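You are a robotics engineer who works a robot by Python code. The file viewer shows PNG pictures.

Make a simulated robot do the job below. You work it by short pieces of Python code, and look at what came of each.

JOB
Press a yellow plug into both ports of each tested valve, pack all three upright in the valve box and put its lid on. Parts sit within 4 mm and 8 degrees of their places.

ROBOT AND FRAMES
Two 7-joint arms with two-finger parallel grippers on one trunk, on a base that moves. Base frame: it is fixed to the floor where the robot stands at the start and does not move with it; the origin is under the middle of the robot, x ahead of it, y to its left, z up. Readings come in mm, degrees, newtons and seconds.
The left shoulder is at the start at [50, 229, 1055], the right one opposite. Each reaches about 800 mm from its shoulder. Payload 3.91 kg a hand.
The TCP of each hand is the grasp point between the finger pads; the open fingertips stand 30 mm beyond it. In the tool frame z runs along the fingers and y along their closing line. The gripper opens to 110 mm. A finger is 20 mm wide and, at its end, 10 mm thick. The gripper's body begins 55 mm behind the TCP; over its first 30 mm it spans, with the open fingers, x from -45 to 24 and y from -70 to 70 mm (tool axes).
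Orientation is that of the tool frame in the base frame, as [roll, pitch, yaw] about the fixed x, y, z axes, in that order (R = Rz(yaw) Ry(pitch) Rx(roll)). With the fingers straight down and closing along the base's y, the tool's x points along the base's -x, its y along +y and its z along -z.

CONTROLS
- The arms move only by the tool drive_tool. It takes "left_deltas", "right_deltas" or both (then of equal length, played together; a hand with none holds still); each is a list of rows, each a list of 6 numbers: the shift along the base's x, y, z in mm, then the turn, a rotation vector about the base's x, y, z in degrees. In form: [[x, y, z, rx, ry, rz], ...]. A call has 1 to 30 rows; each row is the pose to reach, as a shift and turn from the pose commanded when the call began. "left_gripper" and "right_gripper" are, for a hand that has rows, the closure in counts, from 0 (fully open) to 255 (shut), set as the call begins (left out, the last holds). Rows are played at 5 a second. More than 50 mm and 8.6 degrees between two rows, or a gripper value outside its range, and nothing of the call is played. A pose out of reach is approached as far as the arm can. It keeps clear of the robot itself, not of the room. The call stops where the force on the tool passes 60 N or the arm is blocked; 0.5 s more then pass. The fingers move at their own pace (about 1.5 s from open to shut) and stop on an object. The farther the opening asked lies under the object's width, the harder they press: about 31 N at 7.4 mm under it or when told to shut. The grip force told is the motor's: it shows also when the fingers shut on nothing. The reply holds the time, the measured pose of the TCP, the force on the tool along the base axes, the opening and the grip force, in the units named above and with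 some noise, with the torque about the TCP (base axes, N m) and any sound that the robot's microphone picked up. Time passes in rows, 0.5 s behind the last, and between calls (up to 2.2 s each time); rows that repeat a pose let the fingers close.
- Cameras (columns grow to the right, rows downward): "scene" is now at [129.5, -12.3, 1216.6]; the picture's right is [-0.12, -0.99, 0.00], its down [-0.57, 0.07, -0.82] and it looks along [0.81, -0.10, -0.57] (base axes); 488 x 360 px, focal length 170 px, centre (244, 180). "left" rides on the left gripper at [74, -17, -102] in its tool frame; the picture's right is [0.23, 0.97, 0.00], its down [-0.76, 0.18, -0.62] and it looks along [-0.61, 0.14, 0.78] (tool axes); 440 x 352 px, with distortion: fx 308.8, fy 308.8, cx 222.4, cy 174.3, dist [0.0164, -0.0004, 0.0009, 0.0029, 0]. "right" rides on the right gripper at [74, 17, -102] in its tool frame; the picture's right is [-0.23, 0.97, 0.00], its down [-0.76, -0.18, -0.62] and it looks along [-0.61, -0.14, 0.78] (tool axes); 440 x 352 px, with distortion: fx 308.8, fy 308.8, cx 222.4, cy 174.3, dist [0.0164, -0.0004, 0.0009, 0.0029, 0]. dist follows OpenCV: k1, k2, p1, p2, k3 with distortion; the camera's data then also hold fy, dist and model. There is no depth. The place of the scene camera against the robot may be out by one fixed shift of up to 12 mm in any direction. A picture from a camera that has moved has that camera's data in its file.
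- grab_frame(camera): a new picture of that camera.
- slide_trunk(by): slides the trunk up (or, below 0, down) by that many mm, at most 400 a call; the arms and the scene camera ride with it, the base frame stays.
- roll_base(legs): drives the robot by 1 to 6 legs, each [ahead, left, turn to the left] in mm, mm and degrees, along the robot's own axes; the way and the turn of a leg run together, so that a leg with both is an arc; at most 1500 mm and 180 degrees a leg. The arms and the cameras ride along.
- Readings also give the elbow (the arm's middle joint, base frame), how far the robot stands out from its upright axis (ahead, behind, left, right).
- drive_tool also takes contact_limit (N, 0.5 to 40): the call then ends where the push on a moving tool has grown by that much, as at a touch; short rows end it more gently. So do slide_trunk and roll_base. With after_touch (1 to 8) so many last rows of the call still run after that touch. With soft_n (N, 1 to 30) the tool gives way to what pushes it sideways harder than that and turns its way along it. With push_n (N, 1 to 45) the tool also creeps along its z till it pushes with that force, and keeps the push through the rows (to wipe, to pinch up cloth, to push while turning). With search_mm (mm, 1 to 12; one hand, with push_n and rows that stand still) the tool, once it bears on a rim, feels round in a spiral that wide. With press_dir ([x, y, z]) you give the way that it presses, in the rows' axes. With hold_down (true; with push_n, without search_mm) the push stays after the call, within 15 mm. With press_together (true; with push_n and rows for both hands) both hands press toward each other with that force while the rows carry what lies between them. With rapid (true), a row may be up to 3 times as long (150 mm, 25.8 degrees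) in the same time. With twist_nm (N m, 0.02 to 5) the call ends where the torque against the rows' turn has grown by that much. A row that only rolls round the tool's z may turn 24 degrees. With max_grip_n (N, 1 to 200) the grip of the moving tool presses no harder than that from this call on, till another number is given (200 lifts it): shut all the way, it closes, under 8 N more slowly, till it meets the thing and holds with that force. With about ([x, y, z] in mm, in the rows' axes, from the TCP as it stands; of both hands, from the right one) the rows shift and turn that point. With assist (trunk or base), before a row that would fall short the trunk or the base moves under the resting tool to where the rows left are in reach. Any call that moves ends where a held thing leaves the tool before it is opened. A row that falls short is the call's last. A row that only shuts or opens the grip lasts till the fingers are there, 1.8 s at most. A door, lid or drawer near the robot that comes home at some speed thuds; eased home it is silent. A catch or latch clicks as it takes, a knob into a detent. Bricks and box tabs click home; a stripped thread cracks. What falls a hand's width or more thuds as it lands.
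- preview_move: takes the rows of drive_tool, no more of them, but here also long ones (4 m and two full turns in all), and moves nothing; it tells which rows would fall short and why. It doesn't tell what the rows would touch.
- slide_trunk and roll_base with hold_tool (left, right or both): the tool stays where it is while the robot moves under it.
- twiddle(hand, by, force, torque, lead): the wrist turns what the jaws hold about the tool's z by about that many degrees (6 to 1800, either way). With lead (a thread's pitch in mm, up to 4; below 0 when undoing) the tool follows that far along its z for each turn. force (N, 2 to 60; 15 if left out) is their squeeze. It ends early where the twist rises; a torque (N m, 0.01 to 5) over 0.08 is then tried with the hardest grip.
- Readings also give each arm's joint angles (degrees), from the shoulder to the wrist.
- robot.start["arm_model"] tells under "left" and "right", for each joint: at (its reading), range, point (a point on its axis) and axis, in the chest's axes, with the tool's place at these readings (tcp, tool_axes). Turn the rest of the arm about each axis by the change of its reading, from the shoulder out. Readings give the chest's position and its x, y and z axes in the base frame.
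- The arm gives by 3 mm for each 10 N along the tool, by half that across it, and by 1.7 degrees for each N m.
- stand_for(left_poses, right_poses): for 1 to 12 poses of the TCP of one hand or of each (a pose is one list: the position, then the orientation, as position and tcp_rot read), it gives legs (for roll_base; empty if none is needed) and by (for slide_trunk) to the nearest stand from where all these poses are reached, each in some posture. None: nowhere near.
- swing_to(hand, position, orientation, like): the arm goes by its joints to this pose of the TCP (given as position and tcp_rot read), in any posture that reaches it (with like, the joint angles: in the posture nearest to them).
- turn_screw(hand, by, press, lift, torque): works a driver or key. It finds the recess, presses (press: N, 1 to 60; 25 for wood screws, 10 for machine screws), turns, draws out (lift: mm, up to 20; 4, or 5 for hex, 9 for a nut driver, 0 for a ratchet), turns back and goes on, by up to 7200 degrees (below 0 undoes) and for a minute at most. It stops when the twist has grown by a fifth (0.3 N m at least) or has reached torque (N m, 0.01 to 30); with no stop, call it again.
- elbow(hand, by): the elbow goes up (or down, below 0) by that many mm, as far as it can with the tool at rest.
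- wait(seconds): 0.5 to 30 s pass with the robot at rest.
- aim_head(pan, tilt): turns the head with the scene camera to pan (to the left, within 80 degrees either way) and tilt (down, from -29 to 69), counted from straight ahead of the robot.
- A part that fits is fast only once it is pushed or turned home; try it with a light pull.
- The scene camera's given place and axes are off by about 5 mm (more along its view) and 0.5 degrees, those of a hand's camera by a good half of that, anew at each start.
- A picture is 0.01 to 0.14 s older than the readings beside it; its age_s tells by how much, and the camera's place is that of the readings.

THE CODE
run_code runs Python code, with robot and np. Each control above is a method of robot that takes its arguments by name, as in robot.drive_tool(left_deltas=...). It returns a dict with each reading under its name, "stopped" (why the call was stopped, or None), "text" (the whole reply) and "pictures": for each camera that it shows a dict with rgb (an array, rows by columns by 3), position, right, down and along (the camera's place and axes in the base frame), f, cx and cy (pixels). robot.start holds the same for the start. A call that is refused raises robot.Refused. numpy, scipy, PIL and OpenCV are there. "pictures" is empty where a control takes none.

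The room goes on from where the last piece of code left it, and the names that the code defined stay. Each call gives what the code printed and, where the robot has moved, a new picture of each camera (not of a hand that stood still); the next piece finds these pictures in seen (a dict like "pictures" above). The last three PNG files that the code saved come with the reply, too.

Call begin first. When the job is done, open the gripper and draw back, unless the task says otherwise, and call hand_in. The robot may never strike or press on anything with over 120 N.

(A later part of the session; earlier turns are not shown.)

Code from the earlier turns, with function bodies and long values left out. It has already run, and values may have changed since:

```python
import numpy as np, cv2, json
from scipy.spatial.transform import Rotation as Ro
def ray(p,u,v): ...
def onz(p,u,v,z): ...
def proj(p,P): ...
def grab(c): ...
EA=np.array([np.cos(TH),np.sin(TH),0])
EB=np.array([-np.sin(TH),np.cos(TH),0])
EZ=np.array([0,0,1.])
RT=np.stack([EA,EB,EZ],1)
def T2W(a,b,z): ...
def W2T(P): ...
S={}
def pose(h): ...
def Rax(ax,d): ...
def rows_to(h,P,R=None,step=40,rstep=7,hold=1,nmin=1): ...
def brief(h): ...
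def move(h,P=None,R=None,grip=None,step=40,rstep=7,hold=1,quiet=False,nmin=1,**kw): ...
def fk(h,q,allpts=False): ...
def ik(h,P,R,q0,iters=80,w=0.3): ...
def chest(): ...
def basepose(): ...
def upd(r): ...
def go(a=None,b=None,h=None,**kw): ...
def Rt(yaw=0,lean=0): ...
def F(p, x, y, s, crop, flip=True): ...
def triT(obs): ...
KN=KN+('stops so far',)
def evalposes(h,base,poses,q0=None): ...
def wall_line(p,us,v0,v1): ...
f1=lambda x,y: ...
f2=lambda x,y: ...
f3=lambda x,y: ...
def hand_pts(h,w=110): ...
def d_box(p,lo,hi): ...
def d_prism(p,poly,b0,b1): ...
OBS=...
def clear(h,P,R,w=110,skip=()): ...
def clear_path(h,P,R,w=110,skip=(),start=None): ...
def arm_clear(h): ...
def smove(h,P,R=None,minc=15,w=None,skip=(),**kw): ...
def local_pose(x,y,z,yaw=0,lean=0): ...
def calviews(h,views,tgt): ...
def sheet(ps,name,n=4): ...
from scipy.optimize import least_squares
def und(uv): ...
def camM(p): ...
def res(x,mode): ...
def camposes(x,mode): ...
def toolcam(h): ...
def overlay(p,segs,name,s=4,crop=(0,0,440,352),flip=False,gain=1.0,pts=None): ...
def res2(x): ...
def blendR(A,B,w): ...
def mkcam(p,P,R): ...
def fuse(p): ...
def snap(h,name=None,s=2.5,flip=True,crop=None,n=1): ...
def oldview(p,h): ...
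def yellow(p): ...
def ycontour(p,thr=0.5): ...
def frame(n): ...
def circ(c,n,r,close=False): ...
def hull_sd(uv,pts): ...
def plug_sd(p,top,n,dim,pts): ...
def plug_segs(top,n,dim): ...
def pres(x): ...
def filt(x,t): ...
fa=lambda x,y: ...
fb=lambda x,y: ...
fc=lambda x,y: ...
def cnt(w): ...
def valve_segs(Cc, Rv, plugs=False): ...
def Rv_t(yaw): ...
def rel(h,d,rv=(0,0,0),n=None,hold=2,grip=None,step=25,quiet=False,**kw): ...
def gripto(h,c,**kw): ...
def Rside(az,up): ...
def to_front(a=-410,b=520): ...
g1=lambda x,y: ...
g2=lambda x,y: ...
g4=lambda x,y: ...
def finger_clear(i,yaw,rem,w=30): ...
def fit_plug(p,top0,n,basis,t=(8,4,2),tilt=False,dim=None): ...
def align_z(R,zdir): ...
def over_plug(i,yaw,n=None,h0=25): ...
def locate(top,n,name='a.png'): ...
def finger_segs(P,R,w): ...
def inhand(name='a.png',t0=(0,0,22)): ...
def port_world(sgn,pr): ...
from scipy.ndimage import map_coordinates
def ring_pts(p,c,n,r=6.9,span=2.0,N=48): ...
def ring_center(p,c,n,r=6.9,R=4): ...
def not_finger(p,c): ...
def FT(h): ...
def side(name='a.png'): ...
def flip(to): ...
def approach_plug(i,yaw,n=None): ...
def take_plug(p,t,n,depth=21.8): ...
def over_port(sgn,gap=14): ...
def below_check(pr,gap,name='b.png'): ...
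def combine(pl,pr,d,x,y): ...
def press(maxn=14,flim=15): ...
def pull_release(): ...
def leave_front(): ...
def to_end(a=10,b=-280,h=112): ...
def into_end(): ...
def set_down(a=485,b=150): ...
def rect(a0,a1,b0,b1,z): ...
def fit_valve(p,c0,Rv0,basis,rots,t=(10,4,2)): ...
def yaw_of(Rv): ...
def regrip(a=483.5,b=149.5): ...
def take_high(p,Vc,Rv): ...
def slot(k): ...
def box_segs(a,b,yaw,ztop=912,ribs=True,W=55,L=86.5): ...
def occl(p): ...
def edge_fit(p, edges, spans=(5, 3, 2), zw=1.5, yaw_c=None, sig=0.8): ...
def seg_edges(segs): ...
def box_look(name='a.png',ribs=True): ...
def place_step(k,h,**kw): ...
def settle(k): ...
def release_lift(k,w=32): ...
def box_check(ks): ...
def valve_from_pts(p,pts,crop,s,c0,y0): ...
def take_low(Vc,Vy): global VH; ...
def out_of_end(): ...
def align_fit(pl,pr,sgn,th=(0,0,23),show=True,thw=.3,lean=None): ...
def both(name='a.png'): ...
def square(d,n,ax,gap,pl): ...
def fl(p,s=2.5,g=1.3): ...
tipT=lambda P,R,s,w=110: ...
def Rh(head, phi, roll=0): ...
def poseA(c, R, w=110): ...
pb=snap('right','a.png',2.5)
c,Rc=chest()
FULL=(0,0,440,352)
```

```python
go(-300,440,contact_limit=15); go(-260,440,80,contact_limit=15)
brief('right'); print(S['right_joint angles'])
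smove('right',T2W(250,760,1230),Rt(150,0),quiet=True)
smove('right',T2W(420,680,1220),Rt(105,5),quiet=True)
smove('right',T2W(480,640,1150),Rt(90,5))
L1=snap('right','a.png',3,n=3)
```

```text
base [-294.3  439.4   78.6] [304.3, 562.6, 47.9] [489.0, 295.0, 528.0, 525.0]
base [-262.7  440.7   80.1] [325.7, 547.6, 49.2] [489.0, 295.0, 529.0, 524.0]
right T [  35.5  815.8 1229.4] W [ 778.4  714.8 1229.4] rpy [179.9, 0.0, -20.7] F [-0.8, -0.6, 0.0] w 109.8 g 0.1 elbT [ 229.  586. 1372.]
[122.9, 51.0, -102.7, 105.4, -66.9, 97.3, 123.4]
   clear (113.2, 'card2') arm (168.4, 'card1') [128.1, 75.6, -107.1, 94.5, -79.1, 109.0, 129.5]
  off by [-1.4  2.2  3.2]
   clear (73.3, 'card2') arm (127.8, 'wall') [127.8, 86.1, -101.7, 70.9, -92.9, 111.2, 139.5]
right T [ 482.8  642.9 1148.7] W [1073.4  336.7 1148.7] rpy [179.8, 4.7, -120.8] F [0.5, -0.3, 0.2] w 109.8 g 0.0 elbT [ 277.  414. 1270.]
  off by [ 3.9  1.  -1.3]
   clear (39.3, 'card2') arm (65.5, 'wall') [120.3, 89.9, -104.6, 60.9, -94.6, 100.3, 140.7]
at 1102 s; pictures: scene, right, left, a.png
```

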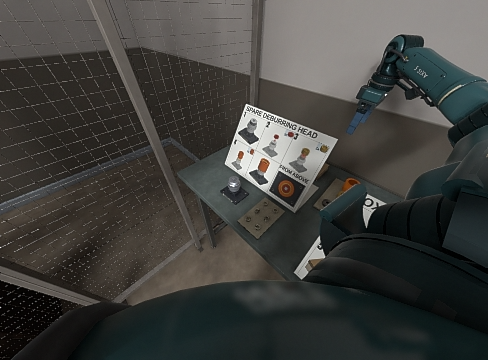

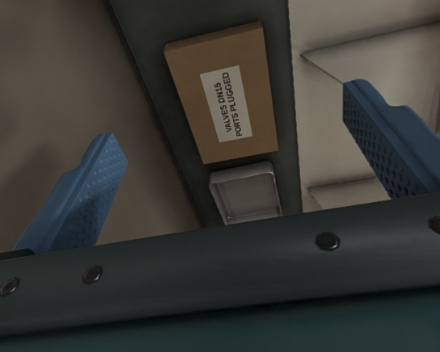

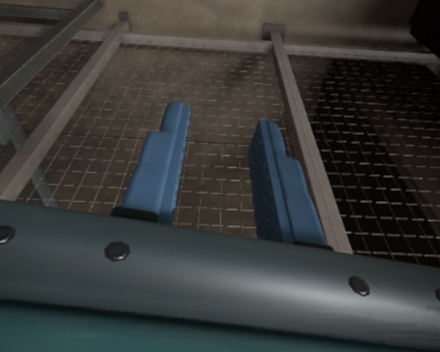

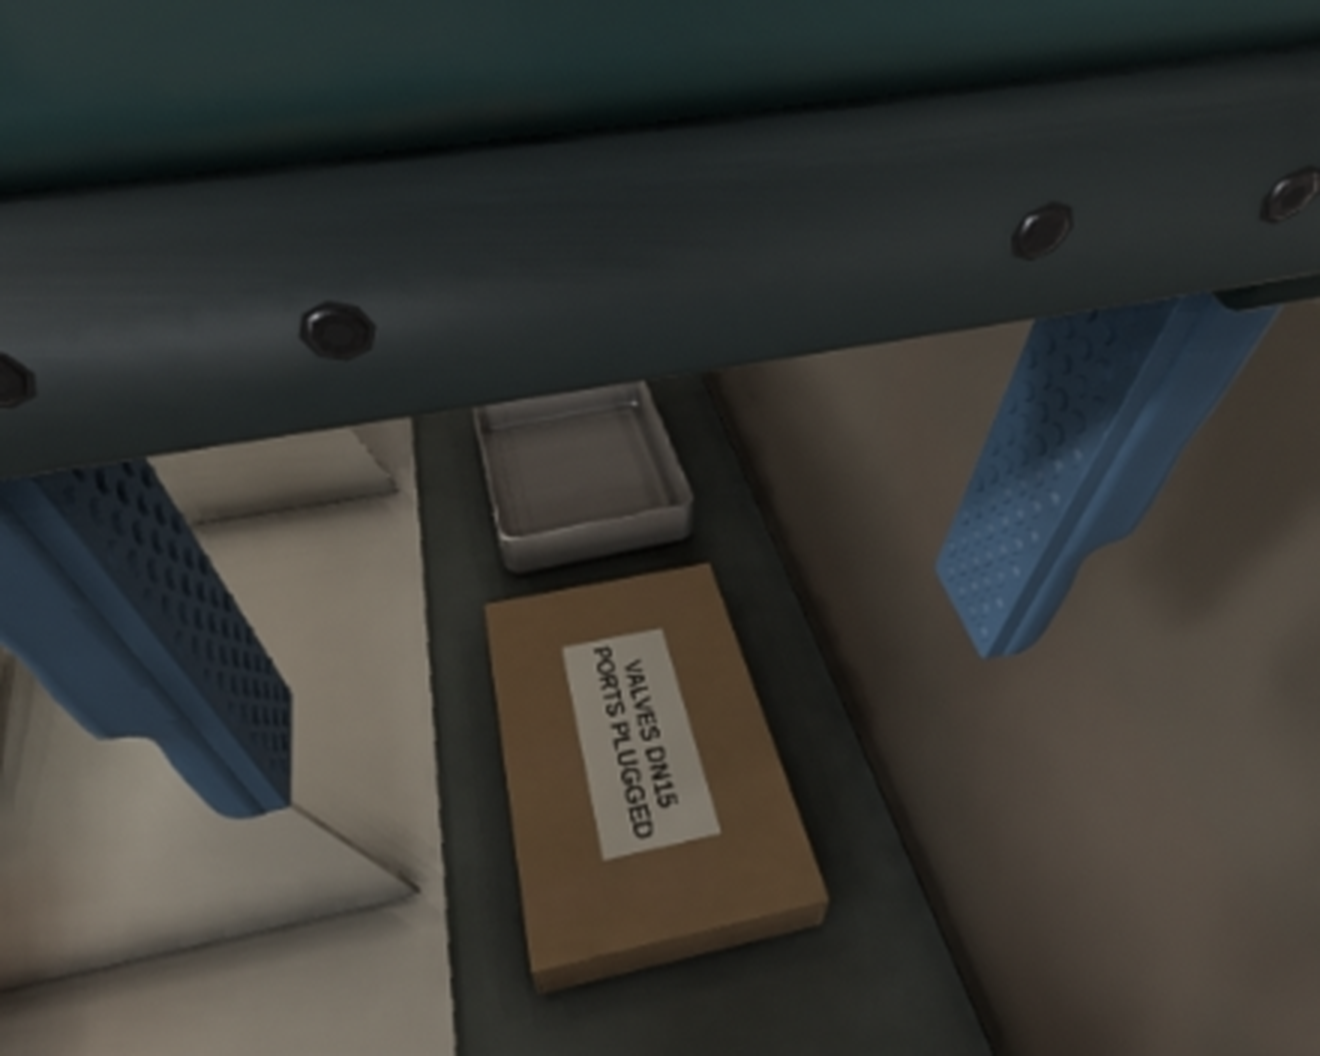

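```python
smove('right',T2W(470,500,1100),Rt(90,5),hold=3)
L2=snap('right','b.png',3,n=3)
smove('right',T2W(470,490,1010),Rt(90,25),hold=3)
L3=snap('right','c.png',3,n=3)
```

```text
right T [ 470.4  500.2 1100. ] W [ 989.5  220.6 1100. ] rpy [-179.9, 5.4, -120.8] F [0.4, 0.2, -0.3] w 109.8 g 0.1 elbT [ 239.  306. 1215.]
   clear (44.6, 'wall') arm (58.7, 'card1') [115.6, 114.3, -95.0, 77.6, -100.5, 101.8, 132.6]
  >> the right forearm leant on something, up to 36 N
  >> hardest press of base, trunk or arm so far: 36 N
right T [ 468.3  488.5 1007.9] W [ 981.7  211.7 1007.9] rpy [-179.5, 24.7, -120.8] F [0.4, 0.4, -0.3] w 109.8 g 0.2 elbT [ 201.  273. 1156.]
  off by [-2.2 -0.4 -2.1]
   clear (56.7, 'wall') arm (-11.2, 'card1') [126.4, 127.5, -108.0, 75.9, -92.5, 83.0, 120.4]
  >> the right forearm leant on something, up to 36 N
  >> hardest press of base, trunk or arm so far: 36 N
at 1105 s; hardest press of base, trunk or arm so far: 36 N; pictures: scene, right, b.png, c.png
```

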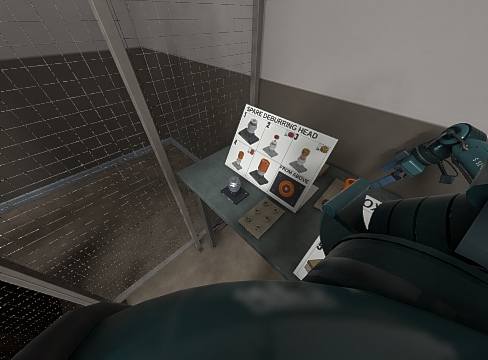

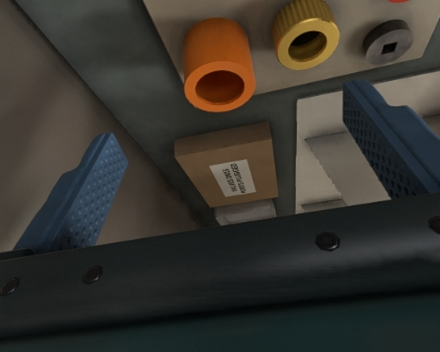

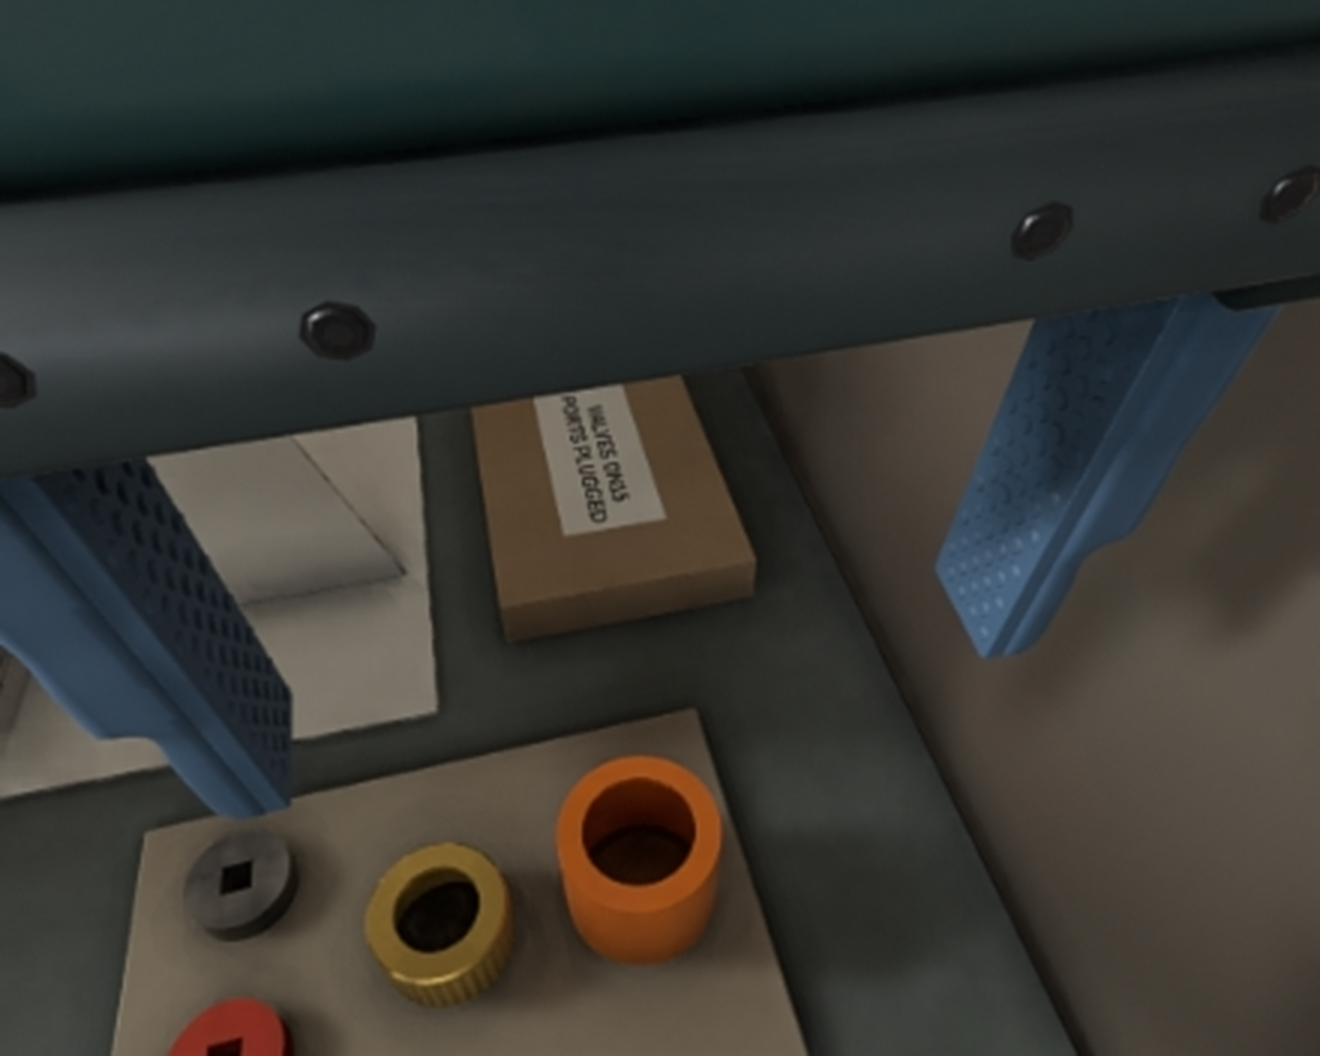

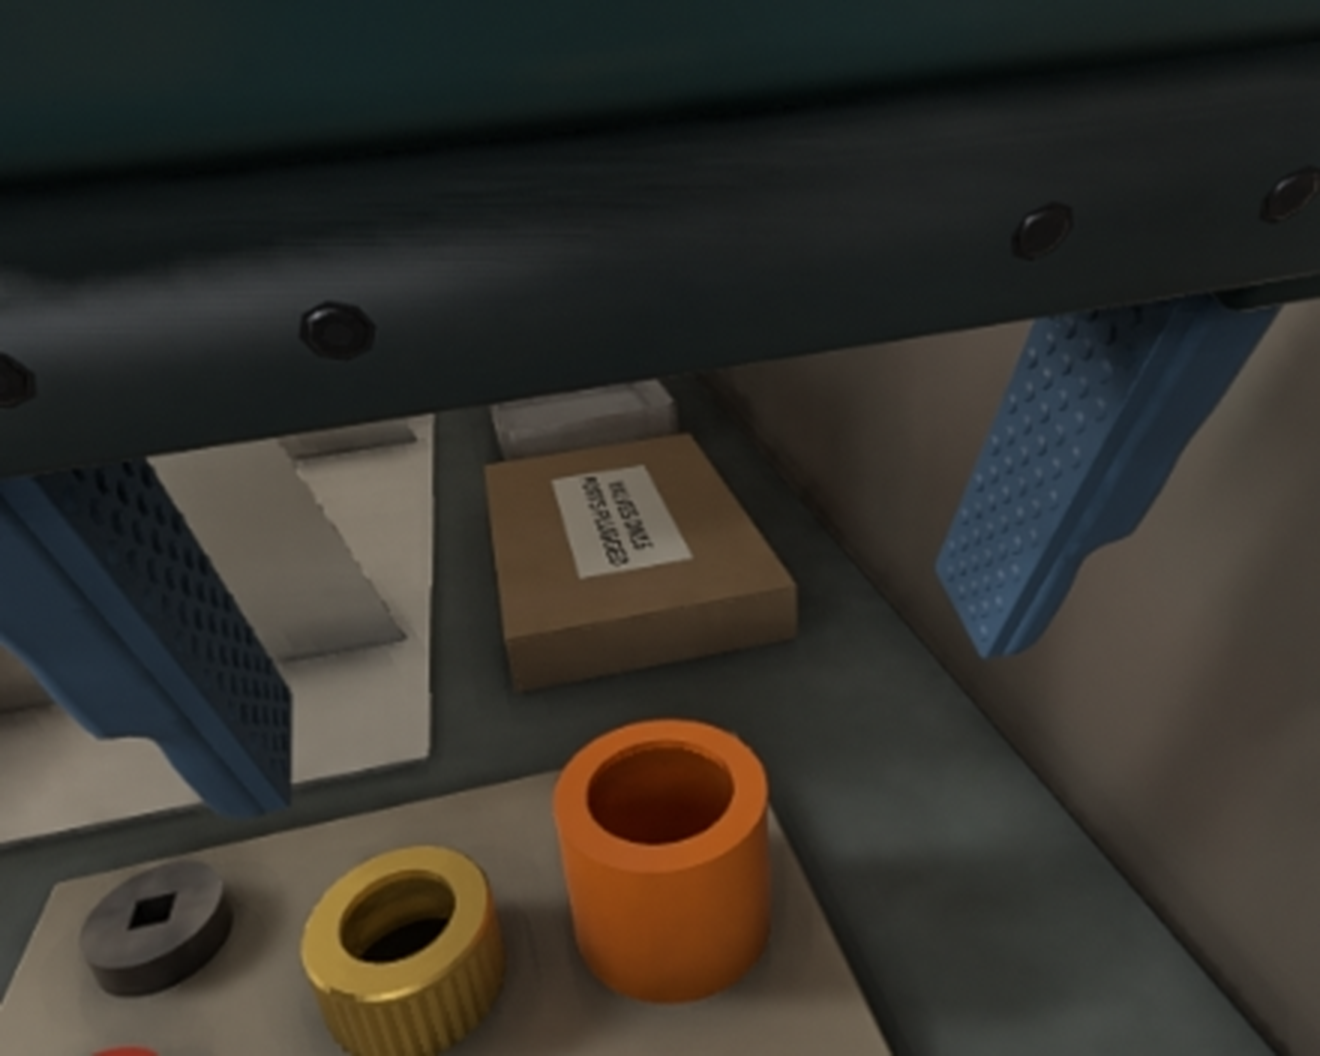

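```python
r=rel('right',[0,0,90]+25*EB,hold=1); print(r['text'][-600:]); print(arm_clear('right'))
r=robot.elbow(hand='right',by=80); upd(r); brief('right'); print(r['text'][-400:]); print(S['right_joint angles'],arm_clear('right'))
```

```text
>> the right forearm leant on something, up to 36 N
  >> hardest press of base, trunk or arm so far: 36 N
right T [ 468.4  511.5 1098.2] W [ 993.6  231.3 1098.2] rpy [-179.6, 24.8, -121.1] F [-0.9, -0.1, -0.3] w 109.8 g 0.1 elbT [ 222.  284. 1184.]
1]
right_width: 109.8
right_grasp_force: 0.1
right_joint angles: [121.8, 121.4, -95.8, 78.8, -90.9, 92.3, 128.7]
right_elbow: [665.2, 162.5, 1184.1]
right joints allow a turn about the tool's z of: [40.0, -300.0]
the right forearm leant on something, up to 36 N
trunk travel left (down, up): [-484.0, 19.0]
robot x, y, heading: [325.7, 547.5, 49.1]
stands out: [439.0, 295.0, 529.0, 783.0]
chest position: [330.0, 546.4, 1264.6]
chest axes: [[0.6548, 0.7558, 0.0], [-0.7558, 0.6548, 0.0], [0.0, 0.0, 1.0]]
head pan, tilt: [-35.0, 44.9]
hardest press of base, trunk or arm so far: 36 N
stops so far: 1
(23.5, 'card1')
  >> hardest press of base, trunk or arm so far: 36 N
right T [ 468.6  511.8 1098.4] W [ 993.9  231.5 1098.4] rpy [-179.6, 24.8, -121.1] F [-0.2, -0.9, 0.0] w 109.8 g 0.1 elbT [ 219.  263. 1260.]
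7, 76.9, 126.5]
right_elbow: [652.2, 146.5, 1260.5]
trunk travel left (down, up): [-484.0, 19.0]
robot x, y, heading: [325.7, 547.6, 49.1]
stands out: [439.0, 295.0, 528.0, 783.0]
chest position: [329.0, 546.9, 1261.3]
chest axes: [[0.6548, 0.7558, -0.0002], [-0.7558, 0.6548, 0.0], [0.0002, 0.0001, 1.0]]
head pan, tilt: [-35.0, 44.9]
hardest press of base, trunk or arm so far: 36 N
stops so far: 1
[91.7, 120.6, -88.8, 78.8, -71.7, 76.9, 126.5] (82.0, 'wall')
at 1109 s; hardest press of base, trunk or arm so far: 36 N; pictures: scene, right
```

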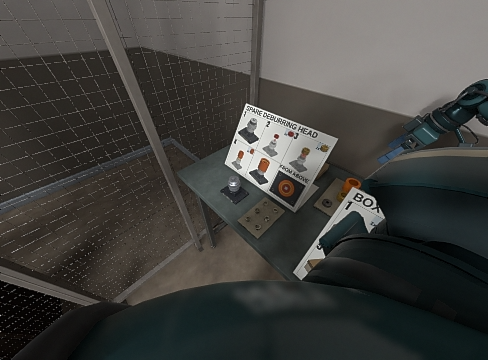

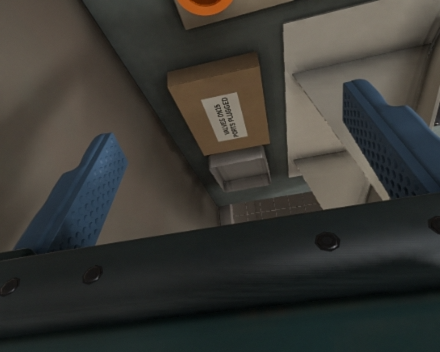

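```python
ps=grab('scene')
c1=[np.array([T2W(27,119,852),T2W(183,119,1116),T2W(183,560,1116),T2W(27,560,852),T2W(27,119,852)]),np.array([T2W(215,655,852),T2W(368,655,1113),T2W(368,1070,1113),T2W(215,1070,852),T2W(215,655,852)])]
overlay(ps,c1,'a.png',4,(200,80,488,320),False,1.2)
```

```text
at 1109 s; hardest press of base, trunk or arm so far: 36 N; pictures: a.png
```

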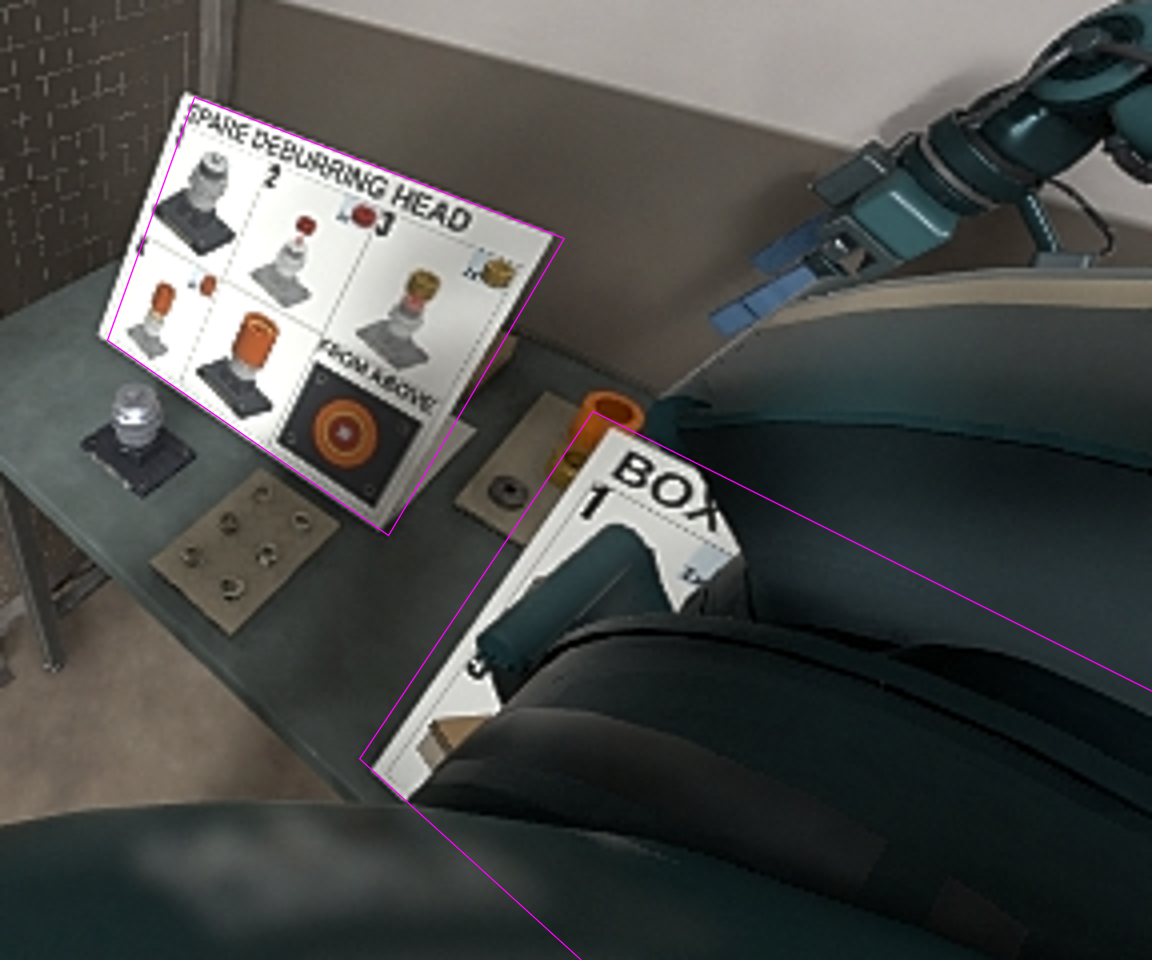

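```python
f3=lambda p,x,y:F(p,x,y,3,FULL,True)
for n,o in dict(NRtop=[(L1,531,972),(L2,502,609),(L3,505,641)],FRtop=[(L1,828,897),(L2,755,560),(L3,796,583)],NRbot=[(L1,539,994),(L2,508,642),(L3,519,692)],FRbot=[(L1,821,925),(L2,752,596),(L3,795,636)],NL=[(L1,486,604),(L3,485,464)],FL=[(L1,710,564),(L3,689,433)],orange=[(L2,639,831),(L3,661,793)],yellow=[(L2,438,914),(L3,398,919)],foot=[(L2,438,710),(L3,429,756)],strut=[(L1,419,888),(L2,405,573),(L3,406,637)]).items():
    print(n,triT(*[f3(*x) for x in o]) if triT.__code__.co_flags&4 else triT([f3(*x) for x in o]))
```

```text
NRtop (array([442.2, 689.7, 872.3]), np.float64(0.6))
FRtop (array([560.7, 689.4, 873.7]), np.float64(0.6))
NRbot (array([442.8, 689.2, 848. ]), np.float64(1.3))
FRbot (array([559.9, 687.7, 849.4]), np.float64(0.1))
NL (array([444.3, 871.5, 874.5]), np.float64(0.3))
FL (array([562.1, 870.2, 873.9]), np.float64(0.1))
orange (array([477.4, 557.9, 902.6]), np.float64(0.6))
yellow (array([408.1, 554.1, 884.5]), np.float64(0.7))
foot (array([408.7, 658.3, 850. ]), np.float64(0.5))
strut (array([398.3, 742.4, 850.5]), np.float64(0.7))
at 1109 s; hardest press of base, trunk or arm so far: 36 N; pictures: none, as the robot has not moved
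```

```python
OBS['parts']=lambda p:np.minimum(d_box(p,(297,440,850),(517,626,858)),np.minimum(d_box(p,(450,531,850),(505,585,906)),d_box(p,(310,470,850),(440,600,890))))
OBS['strut']=lambda p:d_prism(p,[(211,850),(367,1116),(340,1050),(402,850)],738,748)
def Rg(head,phi,roll=0):   # camera on top; finger A is the -y finger
    return Rh(head,phi,roll)@np.diag([-1.,-1,1])
def poseA(c,R,w=110): return c-R@np.array([-10,-w/2,29.5])
def Rplace(phi,tilt=0):
    z=-np.sin(np.radians(phi))*EA+np.cos(np.radians(phi))*EB; y=-EZ; R=np.c_[np.cross(y,z),y,z]
    return Rax(EA,-tilt*np.sign(np.cross(EA,EB)[2]))@R
print((RT.T@Rg(75,50)).round(2)); print((RT.T@Rplace(50,10)).round(2))
for phi in (45,50,55):
    ps_=[('tip',poseA(T2W(446,699,874),Rg(75,phi)),Rg(75,phi)),('mid',poseA(T2W(427,699,868),Rg(75,phi)),Rg(75,phi)),('mid2',poseA(T2W(427,699,868),Rg(90,phi)),Rg(90,phi)),('end',poseA(T2W(424,699,865),Rg(90,phi),25),Rg(90,phi)),('lift',poseA(T2W(470,680,1150),Rg(90,phi),25),Rg(90,phi))]
    print(phi,[(n,clear('right',P,R,110 if n in('tip','mid','mid2') else 25,skip=('table',))) for n,P,R in ps_])
evalposes('right',basepose(),ps_)
for base in [(10,-280,112),(10,-330,100),(-50,-330,90),(0,-400,90)]:
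    print(base); evalposes('right',base,[('place',T2W(309,62,945),Rplace(50,10)),('above',T2W(309,62,1000),Rplace(50,10)),('out',T2W(330,10,945),Rplace(50,10))])
```

```text
[[ 0.2   0.97  0.17]
 [ 0.74 -0.26  0.62]
 [ 0.64  0.   -0.77]]
[[ 0.64  0.   -0.77]
 [ 0.75 -0.17  0.63]
 [-0.13 -0.98 -0.11]]
45 [('tip', (11.3, 'parts')), ('mid', (9.1, 'parts')), ('mid2', (19.5, 'parts')), ('end', (-3.7, 'card2')), ('lift', (49.5, 'wall'))]
50 [('tip', (17.5, 'parts')), ('mid', (13.0, 'parts')), ('mid2', (27.0, 'parts')), ('end', (-3.6, 'card2')), ('lift', (49.5, 'wall'))]
55 [('tip', (24.9, 'parts')), ('mid', (19.7, 'parts')), ('mid2', (32.0, 'strut')), ('end', (-3.6, 'card2')), ('lift', (49.5, 'wall'))]
   tip [ 37.  85. -83.  56. -20.  27. -69.] m 54 elb [ 278.  428. 1242.]
   mid [ 36.  87. -84.  62. -20.  23. -68.] m 60 elb [ 278.  421. 1249.]
   mid2 [ 38.  80. -81.  48. -19.  40. -84.] m 46 elb [ 276.  444. 1224.]
   end [ 34.  87. -81.  65. -19.  28. -81.] m 60 elb [ 278.  421. 1249.]
   lift [ 71. 102. -66.  68. -64.  71. -46.] m 44 elb [ 266.  357. 1302.]
(10, -280, 112)
   place [  -5.   91.  -88.  103. -117.  -80.   86.] m 35 elb [ 491.  -32. 1263.]
   above [  73.  116. -145.  113.   40.   60.  -77.] m 2 elb [ 513. -157. 1299.]
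   out [ -11.   90.  -91.  102. -119.  -88.   81.] m 27 elb [ 493.  -36. 1257.]
(10, -330, 100)
   place [ 18.  85. -84.  99.  50.  56. -76.] m 45 elb [ 526. -171. 1235.]
   above [ 26.  94. -87. 108.  50.  53. -74.] m 36 elb [ 533. -187. 1281.]
   out [ 12.  89. -87. 101.  51.  64. -82.] m 43 elb [ 530. -181. 1253.]
(-50, -330, 90)
   place [ 23.  78. -75.  86.  29.  54. -55.] m 58 elb [ 478. -242. 1203.]
   above [ 29.  86. -78.  96.  30.  51. -52.] m 48 elb [ 487. -256. 1245.]
   out [ 20.  83. -80.  89.  33.  61. -61.] m 54 elb [ 485. -258. 1228.]
(0, -400, 90)
   place [ 10.  62. -42.  83.  -1.  42. -32.] m 61 elb [ 497. -309. 1127.]
   above [ 22.  73. -58.  93.  16.  38. -38.] m 51 elb [ 521. -300. 1187.]
   out [ 23.  75. -72.  88.  27.  49. -54.] m 56 elb [ 523. -306. 1190.]
at 1109 s; hardest press of base, trunk or arm so far: 36 N; pictures: none, as the robot has not moved
```

```python
OBS['card2']=lambda p:np.minimum(d_prism(p,[(209,850),(364,1116),(372,1113),(222,850)],654,1072),d_box(p,(209,656,850),(409,1072,853)))
def arm_pts(h,q=None):
    c,Rc=chest(); P,R,pts,_=fk(h,S[h+'_joint angles'] if q is None else q,True); w=W2T(c+Rc@pts[5]); e=W2T(c+Rc@pts[3]); s=W2T(c+Rc@pts[1])
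    return np.array([s+(e-s)*t for t in np.linspace(.15,1,12)]+[e+(w-e)*t for t in np.linspace(0,1,12)])
def arm_clear(h,q=None):
    p=arm_pts(h,q); d={k:f(p).min()-64 for k,f in OBS.items()}; k=min(d,key=d.get); return round(float(d[k]),1),k
def qpred(h,P,R):
    c,Rc=chest(); return ik(h,Rc.T@(P-c),Rc.T@R,S[h+'_joint angles'],30,0)[0]
def amove(h,P,R=None,seg=45,rseg=20,mina=35,fix=60,**kw):
    p0,R0=pose(h); R=R0 if R is None else R; rv=Ro.from_matrix(R@R0.T).as_rotvec()
    n=int(max(1,np.ceil(np.linalg.norm(P-p0)/seg),np.ceil(np.degrees(np.linalg.norm(rv))/rseg)))
    c=clear_path(h,P,R,kw.get('w') or S[h+'_width'],kw.get('skip',()))
    if c[0]<kw.get('minc',15): raise Exception(f'clearance {c}')
    mk={k:v for k,v in kw.items() if k not in('w','skip','minc')}; lo=999
    for i in range(1,n+1):
        Pi=p0+(P-p0)*i/n; Ri=Ro.from_rotvec(rv*i/n).as_matrix()@R0
        a=arm_clear(h,qpred(h,Pi,Ri))
        if a[0]<fix and a[1].startswith('card'):
            upd(robot.elbow(hand=h,by=float(fix+25-a[0]))); a=arm_clear(h,qpred(h,Pi,Ri))
        if a[0]<mina: raise Exception(f'arm clearance {a}')
        t=robot.preview_move(**{h+'_deltas':rows_to(h,Pi,Ri,hold=0)})['text']
        if 'every row' not in t: raise Exception(t)
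        r=move(h,Pi,Ri,quiet=True,**{'hold':1 if i<n else 3,**mk}); b=arm_clear(h); lo=min(lo,b[0])
        if r.get('stopped') or b[0]<mina-10 or 'leant' in r['text']: brief(h); raise Exception(f'stop {b}')
    brief(h); print('   clear',c,'arm',b,'min',lo,S[h+'_joint angles']); return r
KN=KN+('hardest press',)
print(arm_clear('right'))
amove('right',T2W(420,560,1190),Rt(90,5))
amove('right',T2W(420,560,1190),Rt(180,0),rseg=45)
amove('right',T2W(420,560,1190),Rt(265,0),rseg=45)
```

```text
(73.2, 'wall')
  off by [ 3.  -3.4 -1.3]
right T [ 418.7  560.2 1191.6] W [ 976.   298.7 1191.6] rpy [-180.0, 4.9, -120.6] F [-1.2, -0.5, 0.2] w 109.8 g 0.0 elbT [ 249.  311. 1290.]
   clear (61.4, 'wall') arm (103.4, 'card1') min 89.1 [79.8, 110.2, -63.1, 86.9, -84.7, 103.2, 148.3]
right T [ 421.1  562.  1191.4] W [ 979.   299.  1191.4] rpy [-179.9, -0.3, -30.6] F [0.5, -0.1, 0.6] w 109.8 g 0.0 elbT [ 251.  322. 1305.]
   clear (67.1, 'card2') arm (115.1, 'card1') min 108.2 [70.8, 108.9, -58.0, 85.2, -85.1, 104.0, 58.3]
right T [ 420.1  559.2 1190.5] W [ 976.7  297.1 1190.5] rpy [-179.9, 0.1, 54.4] F [-0.2, -0.8, 0.0] w 109.8 g 0.1 elbT [ 252.  320. 1307.]
   clear (59.6, 'wall') arm (115.1, 'card1') min 113.6 [69.7, 109.3, -57.3, 85.4, -84.4, 104.1, -26.6]
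at 1119 s; hardest press of base, trunk or arm so far: 36 N; pictures: scene, right
```

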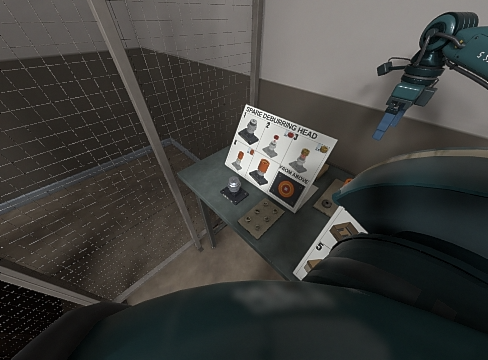

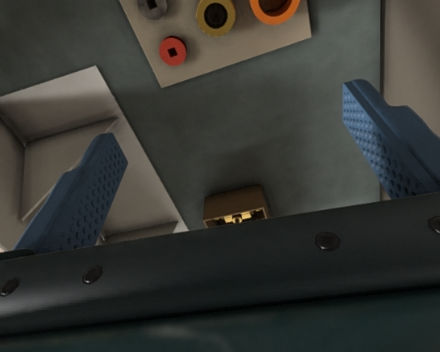

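```python
for phi in (45,50):
  for roll in (10,15):
    R=Rg(75,phi,roll)
    out=[]
    for n,c,RR,w in [('tip',T2W(451,701,874.5),R,110),('mid',T2W(433,701,870),R,110),('low',T2W(430,701,858),R,110),('sq',T2W(430,701,858),Rg(90,phi),110),('end',T2W(430,701,858),Rg(90,phi),25)]:
        P=poseA(c,RR,w); out.append((n,clear('right',P,RR,w,skip=('table',)),arm_clear('right',qpred('right',P,RR))[0]))
    print(phi,roll,out)
    P=poseA(T2W(451,701,874.5),R)
    print([W2T(P+R@np.array([x,y,29.5])).round(1) for y in(-65,-55,55,65) for x in(-10,10)])
PHI=48; RA=Rg(75,PHI,13)
amove('right',poseA(T2W(440,660,1040),Rg(80,60,5)),Rg(80,60,5))
amove('right',poseA(T2W(450,700,925),RA),RA)
M1=snap('right','a.png',3,flip=False,n=3)
```

```text
45 10 [('tip', (23.0, 'parts'), 51.8), ('mid', (19.2, 'parts'), 34.2), ('low', (12.0, 'card2'), 24.8), ('sq', (11.9, 'card2'), 50.3), ('end', (11.9, 'card2'), 50.5)]
[array([441.5, 703.5, 872.8]), array([442.8, 717.8, 886.7]), array([451. , 701. , 874.5]), array([452.3, 715.3, 888.4]), array([555.6, 673. , 893.6]), array([556.9, 687.3, 907.5]), array([565.2, 670.4, 895.3]), array([566.4, 684.7, 909.3])]
45 15 [('tip', (28.3, 'parts'), 47.5), ('mid', (20.5, 'card2'), 54.3), ('low', (12.0, 'card2'), 56.2), ('sq', (11.9, 'card2'), 50.3), ('end', (11.9, 'card2'), 50.5)]
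[array([441.7, 703.5, 871.9]), array([441.8, 718.1, 885.6]), array([451. , 701. , 874.5]), array([451.1, 715.6, 888.2]), array([553.6, 673.5, 903. ]), array([553.8, 688.1, 916.6]), array([563. , 671. , 905.6]), array([563.1, 685.6, 919.2])]
50 10 [('tip', (30.8, 'parts'), 57.8), ('mid', (20.9, 'card2'), 50.8), ('low', (12.0, 'card2'), 52.9), ('sq', (11.9, 'card2'), 55.0), ('end', (11.9, 'card2'), 60.4)]
[array([441.5, 703.5, 872.8]), array([443.3, 718.9, 885.4]), array([451. , 701. , 874.5]), array([452.8, 716.4, 887.2]), array([555.6, 673. , 893.6]), array([557.4, 688.3, 906.3]), array([565.2, 670.4, 895.3]), array([567. , 685.8, 908. ])]
50 15 [('tip', (35.6, 'parts'), 47.2), ('mid', (20.4, 'card2'), 38.9), ('low', (12.0, 'card2'), 40.9), ('sq', (11.9, 'card2'), 55.0), ('end', (11.9, 'card2'), 60.4)]
[array([441.7, 703.5, 871.9]), array([442.4, 719.2, 884.3]), array([451. , 701. , 874.5]), array([451.8, 716.7, 886.9]), array([553.6, 673.5, 903. ]), array([554.4, 689.2, 915.4]), array([563. , 671. , 905.6]), array([563.7, 686.7, 918. ])]
  off by [-2.   0.4 -2.5]
  off by [-1.5  3.1  0.1]
right T [ 487.4  646.8 1075.3] W [1079.4  337.7 1075.3] rpy [174.5, -29.8, 52.2] F [-0.7, -1.0, 0.0] w 109.8 g 0.1 elbT [ 261.  336. 1283.]
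   clear (34.8, 'card2') arm (81.2, 'wall') min 81.2 [75.4, 106.0, -85.7, 77.9, -71.4, 53.4, -35.0]
right T [491.4 676.1 967.6] W [1097.9  360.8  967.6] rpy [162.8, -40.8, 56.1] F [-0.5, -0.3, -0.8] w 109.8 g 0.1 elbT [ 276.  386. 1294.]
   clear (21.3, 'card2') arm (45.6, 'card2') min 45.6 [31.2, 99.0, -75.5, 78.5, -25.5, 8.5, -68.6]
at 1130 s; hardest press of base, trunk or arm so far: 36 N; pictures: scene, right, a.png
```

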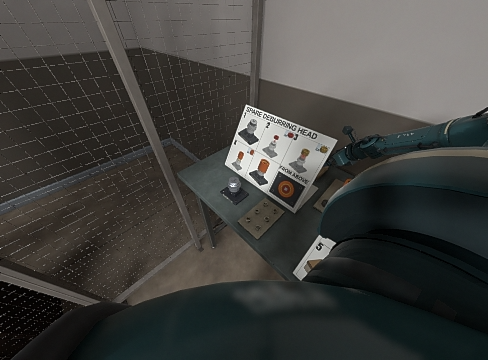

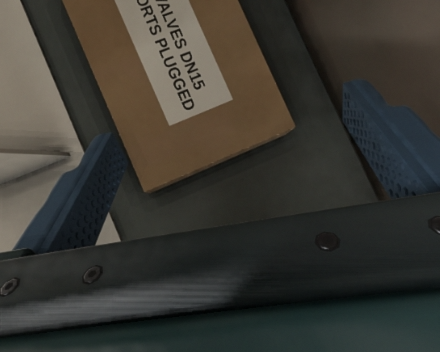

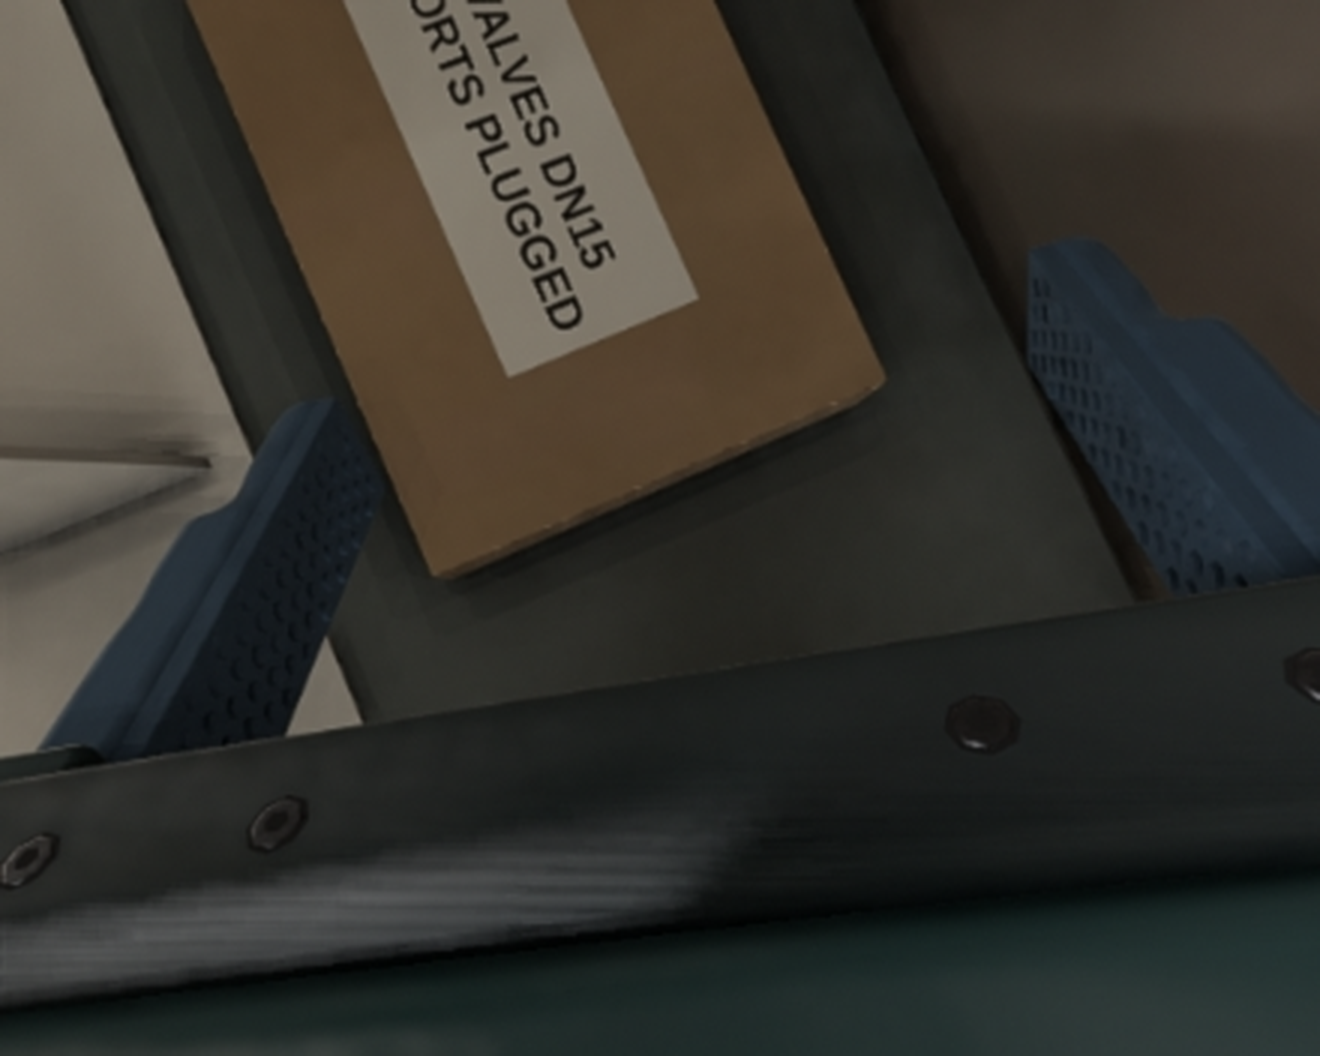

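```python
LW,LL,LH=118.3,181.5,25.
def lidT(a,b,z,yaw,th=0): return T2W(a,b,z),Rv_t(yaw)@Rax([0,1,0],-th)
print(RT.T@Rv_t(0))
# label corners in lid frame from L1 and M1
O,RL=lidT(442.5,689,849.5,-0.6)
for xy in [(563,646),(662,629),(720,832),(603,859)]: print((RL.T@(onz(*f3(L1,*xy),874.5)-O)).round(1))
for xy in [(508,378),(699,297),(435,578),(886,381)]: print((RL.T@(onz(*F(M1,*xy,3,FULL,False),874.5)-O)).round(1))
```

```text
[[1. 0. 0.]
 [0. 1. 0.]
 [0. 0. 1.]]
[ 33.7 147.2  25. ]
[ 83.2 146.1  25. ]
[83.3 37.4 25. ]
[33.5 37.1 25. ]
[34.4 36.1 25. ]
[84.3 36.8 25. ]
[ 0.7 -0.8 25. ]
[118.    0.3  25. ]
at 1130 s; hardest press of base, trunk or arm so far: 36 N; pictures: none, as the robot has not moved
```

```python
def lid_edges(p,O,RL):
    cam=RL.T@(p['position']-O); D=np.array([LW,LL,LH]); E=[]
    vis={(i,s):(cam[i]>D[i]+3 if s else cam[i]<-3) for i in range(3) for s in(0,1)}
    for k in range(3):
        i,j=[m for m in range(3) if m!=k]
        for si in(0,1):
            for sj in(0,1):
                if vis[i,si] or vis[j,sj]:
                    A=np.zeros(3); A[i]=si*D[i]; A[j]=sj*D[j]; B=A.copy(); B[k]=D[k]; E.append((A,B))
    if vis[2,1]:
        r=np.array(rect(LW/2-25,LW/2+25,LL/2-55,LL/2+55,LH),float); E+=[(r[i],r[i+1]) for i in range(4)]
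    return E
def lid_segs(p,O,RL): return [O+np.linspace(A,B,8)@RL.T for A,B in lid_edges(p,O,RL)]
def occl2(p):
    a=cv2.GaussianBlur(p['rgb'].astype(np.float32),(0,0),.8); m=((a[...,2]>a[...,0]*1.25)&(a[...,2]>22)).astype(np.uint8)
    m=cv2.morphologyEx(m,cv2.MORPH_OPEN,np.ones((3,3)))
    cv2.fillPoly(m,[np.array([(0,258),(440,190),(440,352),(0,352)] if p['h']=='right' else [(0,195),(440,260),(440,352),(0,352)])],1)
    return cv2.dilate(m,np.ones((7,7)))>0
def lid_fit(p,O,RL,spans=(8,4,2),wt=(.1,.1,.3),wr=(.3,.3,.3),Rw=None):
    a=np.sqrt(p['rgb'].astype(np.float32)); gs=[cv2.GaussianBlur(a[...,i],(0,0),.8) for i in(0,2)]; M=occl2(p); Rw=RT if Rw is None else Rw
    X=[];Tn=[]
    for A,B in lid_edges(p,O,RL):
        n=max(int(np.linalg.norm(B-A)/3),3)
        for s in np.linspace(.06,.94,n): X.append(A+(B-A)*s); Tn.append((B-A)/np.linalg.norm(B-A))
    X=np.array(X);Tn=np.array(Tn); x=np.zeros(6)
    un=lambda x:(O+Rw@x[:3],Ro.from_rotvec(Rw@x[3:],degrees=True).as_matrix()@RL)
    tr=lambda x,X:un(x)[0]+X@un(x)[1].T
    for sp in spans:
        uv=proj(p,tr(x,X)); t=proj(p,tr(x,X+Tn))-uv; nn=np.c_[-t[:,1],t[:,0]]; nn/=np.linalg.norm(nn,axis=1)[:,None]
        ok=(uv[:,0]>6)&(uv[:,0]<434)&(uv[:,1]>6)&(uv[:,1]<346)&((tr(x,X)-p['position'])@p['along']>20); ii=np.clip(uv.round().astype(int),0,[439,351]); ok&=~M[ii[:,1],ii[:,0]]
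        o=np.arange(-sp,sp+.01,.1); Q=uv[ok,None]+o[None,:,None]*nn[ok,None]
        G=np.sqrt(sum((map_coordinates(g,[Q[...,1]+.5*nn[ok,1,None],Q[...,0]+.5*nn[ok,0,None]],order=3)-map_coordinates(g,[Q[...,1]-.5*nn[ok,1,None],Q[...,0]-.5*nn[ok,0,None]],order=3))**2 for g in gs))
        i=(G*np.exp(-(o/sp)**2*.7)).argmax(1); good=(G[np.arange(len(i)),i]>.2)&(i>0)&(i<len(o)-1)
        tg=Q[np.arange(len(i)),i][good]; Xg=X[ok][good]; ng=nn[ok][good]
        s=least_squares(lambda x:np.r_[((proj(p,tr(x,Xg))-tg)*ng).sum(1),x[:3]*wt,x[3:]*wr],x,loss='cauchy',f_scale=max(.5,sp/3)); x=s.x
    O2,R2=un(x); return O2,R2,float(np.median(abs(s.fun))),len(Xg)
def lid_ang(RL):
    M=RT.T@RL; return np.degrees([np.arctan2(M[2,0],M[2,2]),np.arcsin(M[2,1]),np.arctan2(-M[0,1],M[1,1])]).round(1)   # tip angle, left end up, yaw
def tipA(p): return p['P']+p['R']@np.array([-10,-p['w']/2,29.5])
def lid_look(O,RL,name='a.png',s=3,crop=FULL,**kw):
    p=snap('right',n=3); O,RL,m,k=lid_fit(p,O,RL,**kw)
    print('lid',W2T(O).round(1),'tip/up/yaw',lid_ang(RL),'res',round(m,2),k,'A in lid',(RL.T@(tipA(p)-O)).round(1),'A',W2T(tipA(p)).round(1),'F',FT('right'))
    if name: overlay(p,lid_segs(p,O,RL)+finger_segs(p['P'],p['R'],p['w']),name,s,crop,False,1.8)
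    return p,O,RL
p,O,RL=lid_look(O,RL,'b.png')
amove('right',poseA(T2W(450,700,887),RA),RA,skip=('table',))
p,O,RL=lid_look(O,RL)
```

```text
lid [ 0.4 -0.  -5. ] tip/up/yaw [ 0.7  3.6 -0.4] res 0.25 234 A in lid [ 7.  16.6 81.7] A [ 6.5 11.3 77.7] F [-0.5  0.3 -0.4]
Traceback (most recent call last):
  File "code158", line 46, in <module>
    amove('right',poseA(T2W(450,700,887),RA),RA,skip=('table',))
    ~~~~~^^^^^^^^^^^^^^^^^^^^^^^^^^^^^^^^^^^^^^^^^^^^^^^^^^^^^^^
  File "code155", line 13, in amove
    if c[0]<kw.get('minc',15): raise Exception(f'clearance {c}')
                               ^^^^^^^^^^^^^^^^^^^^^^^^^^^^^^^^^
Exception: clearance (-18.8, 'parts')
at 1130 s; hardest press of base, trunk or arm so far: 36 N; pictures: scene, b.png
```

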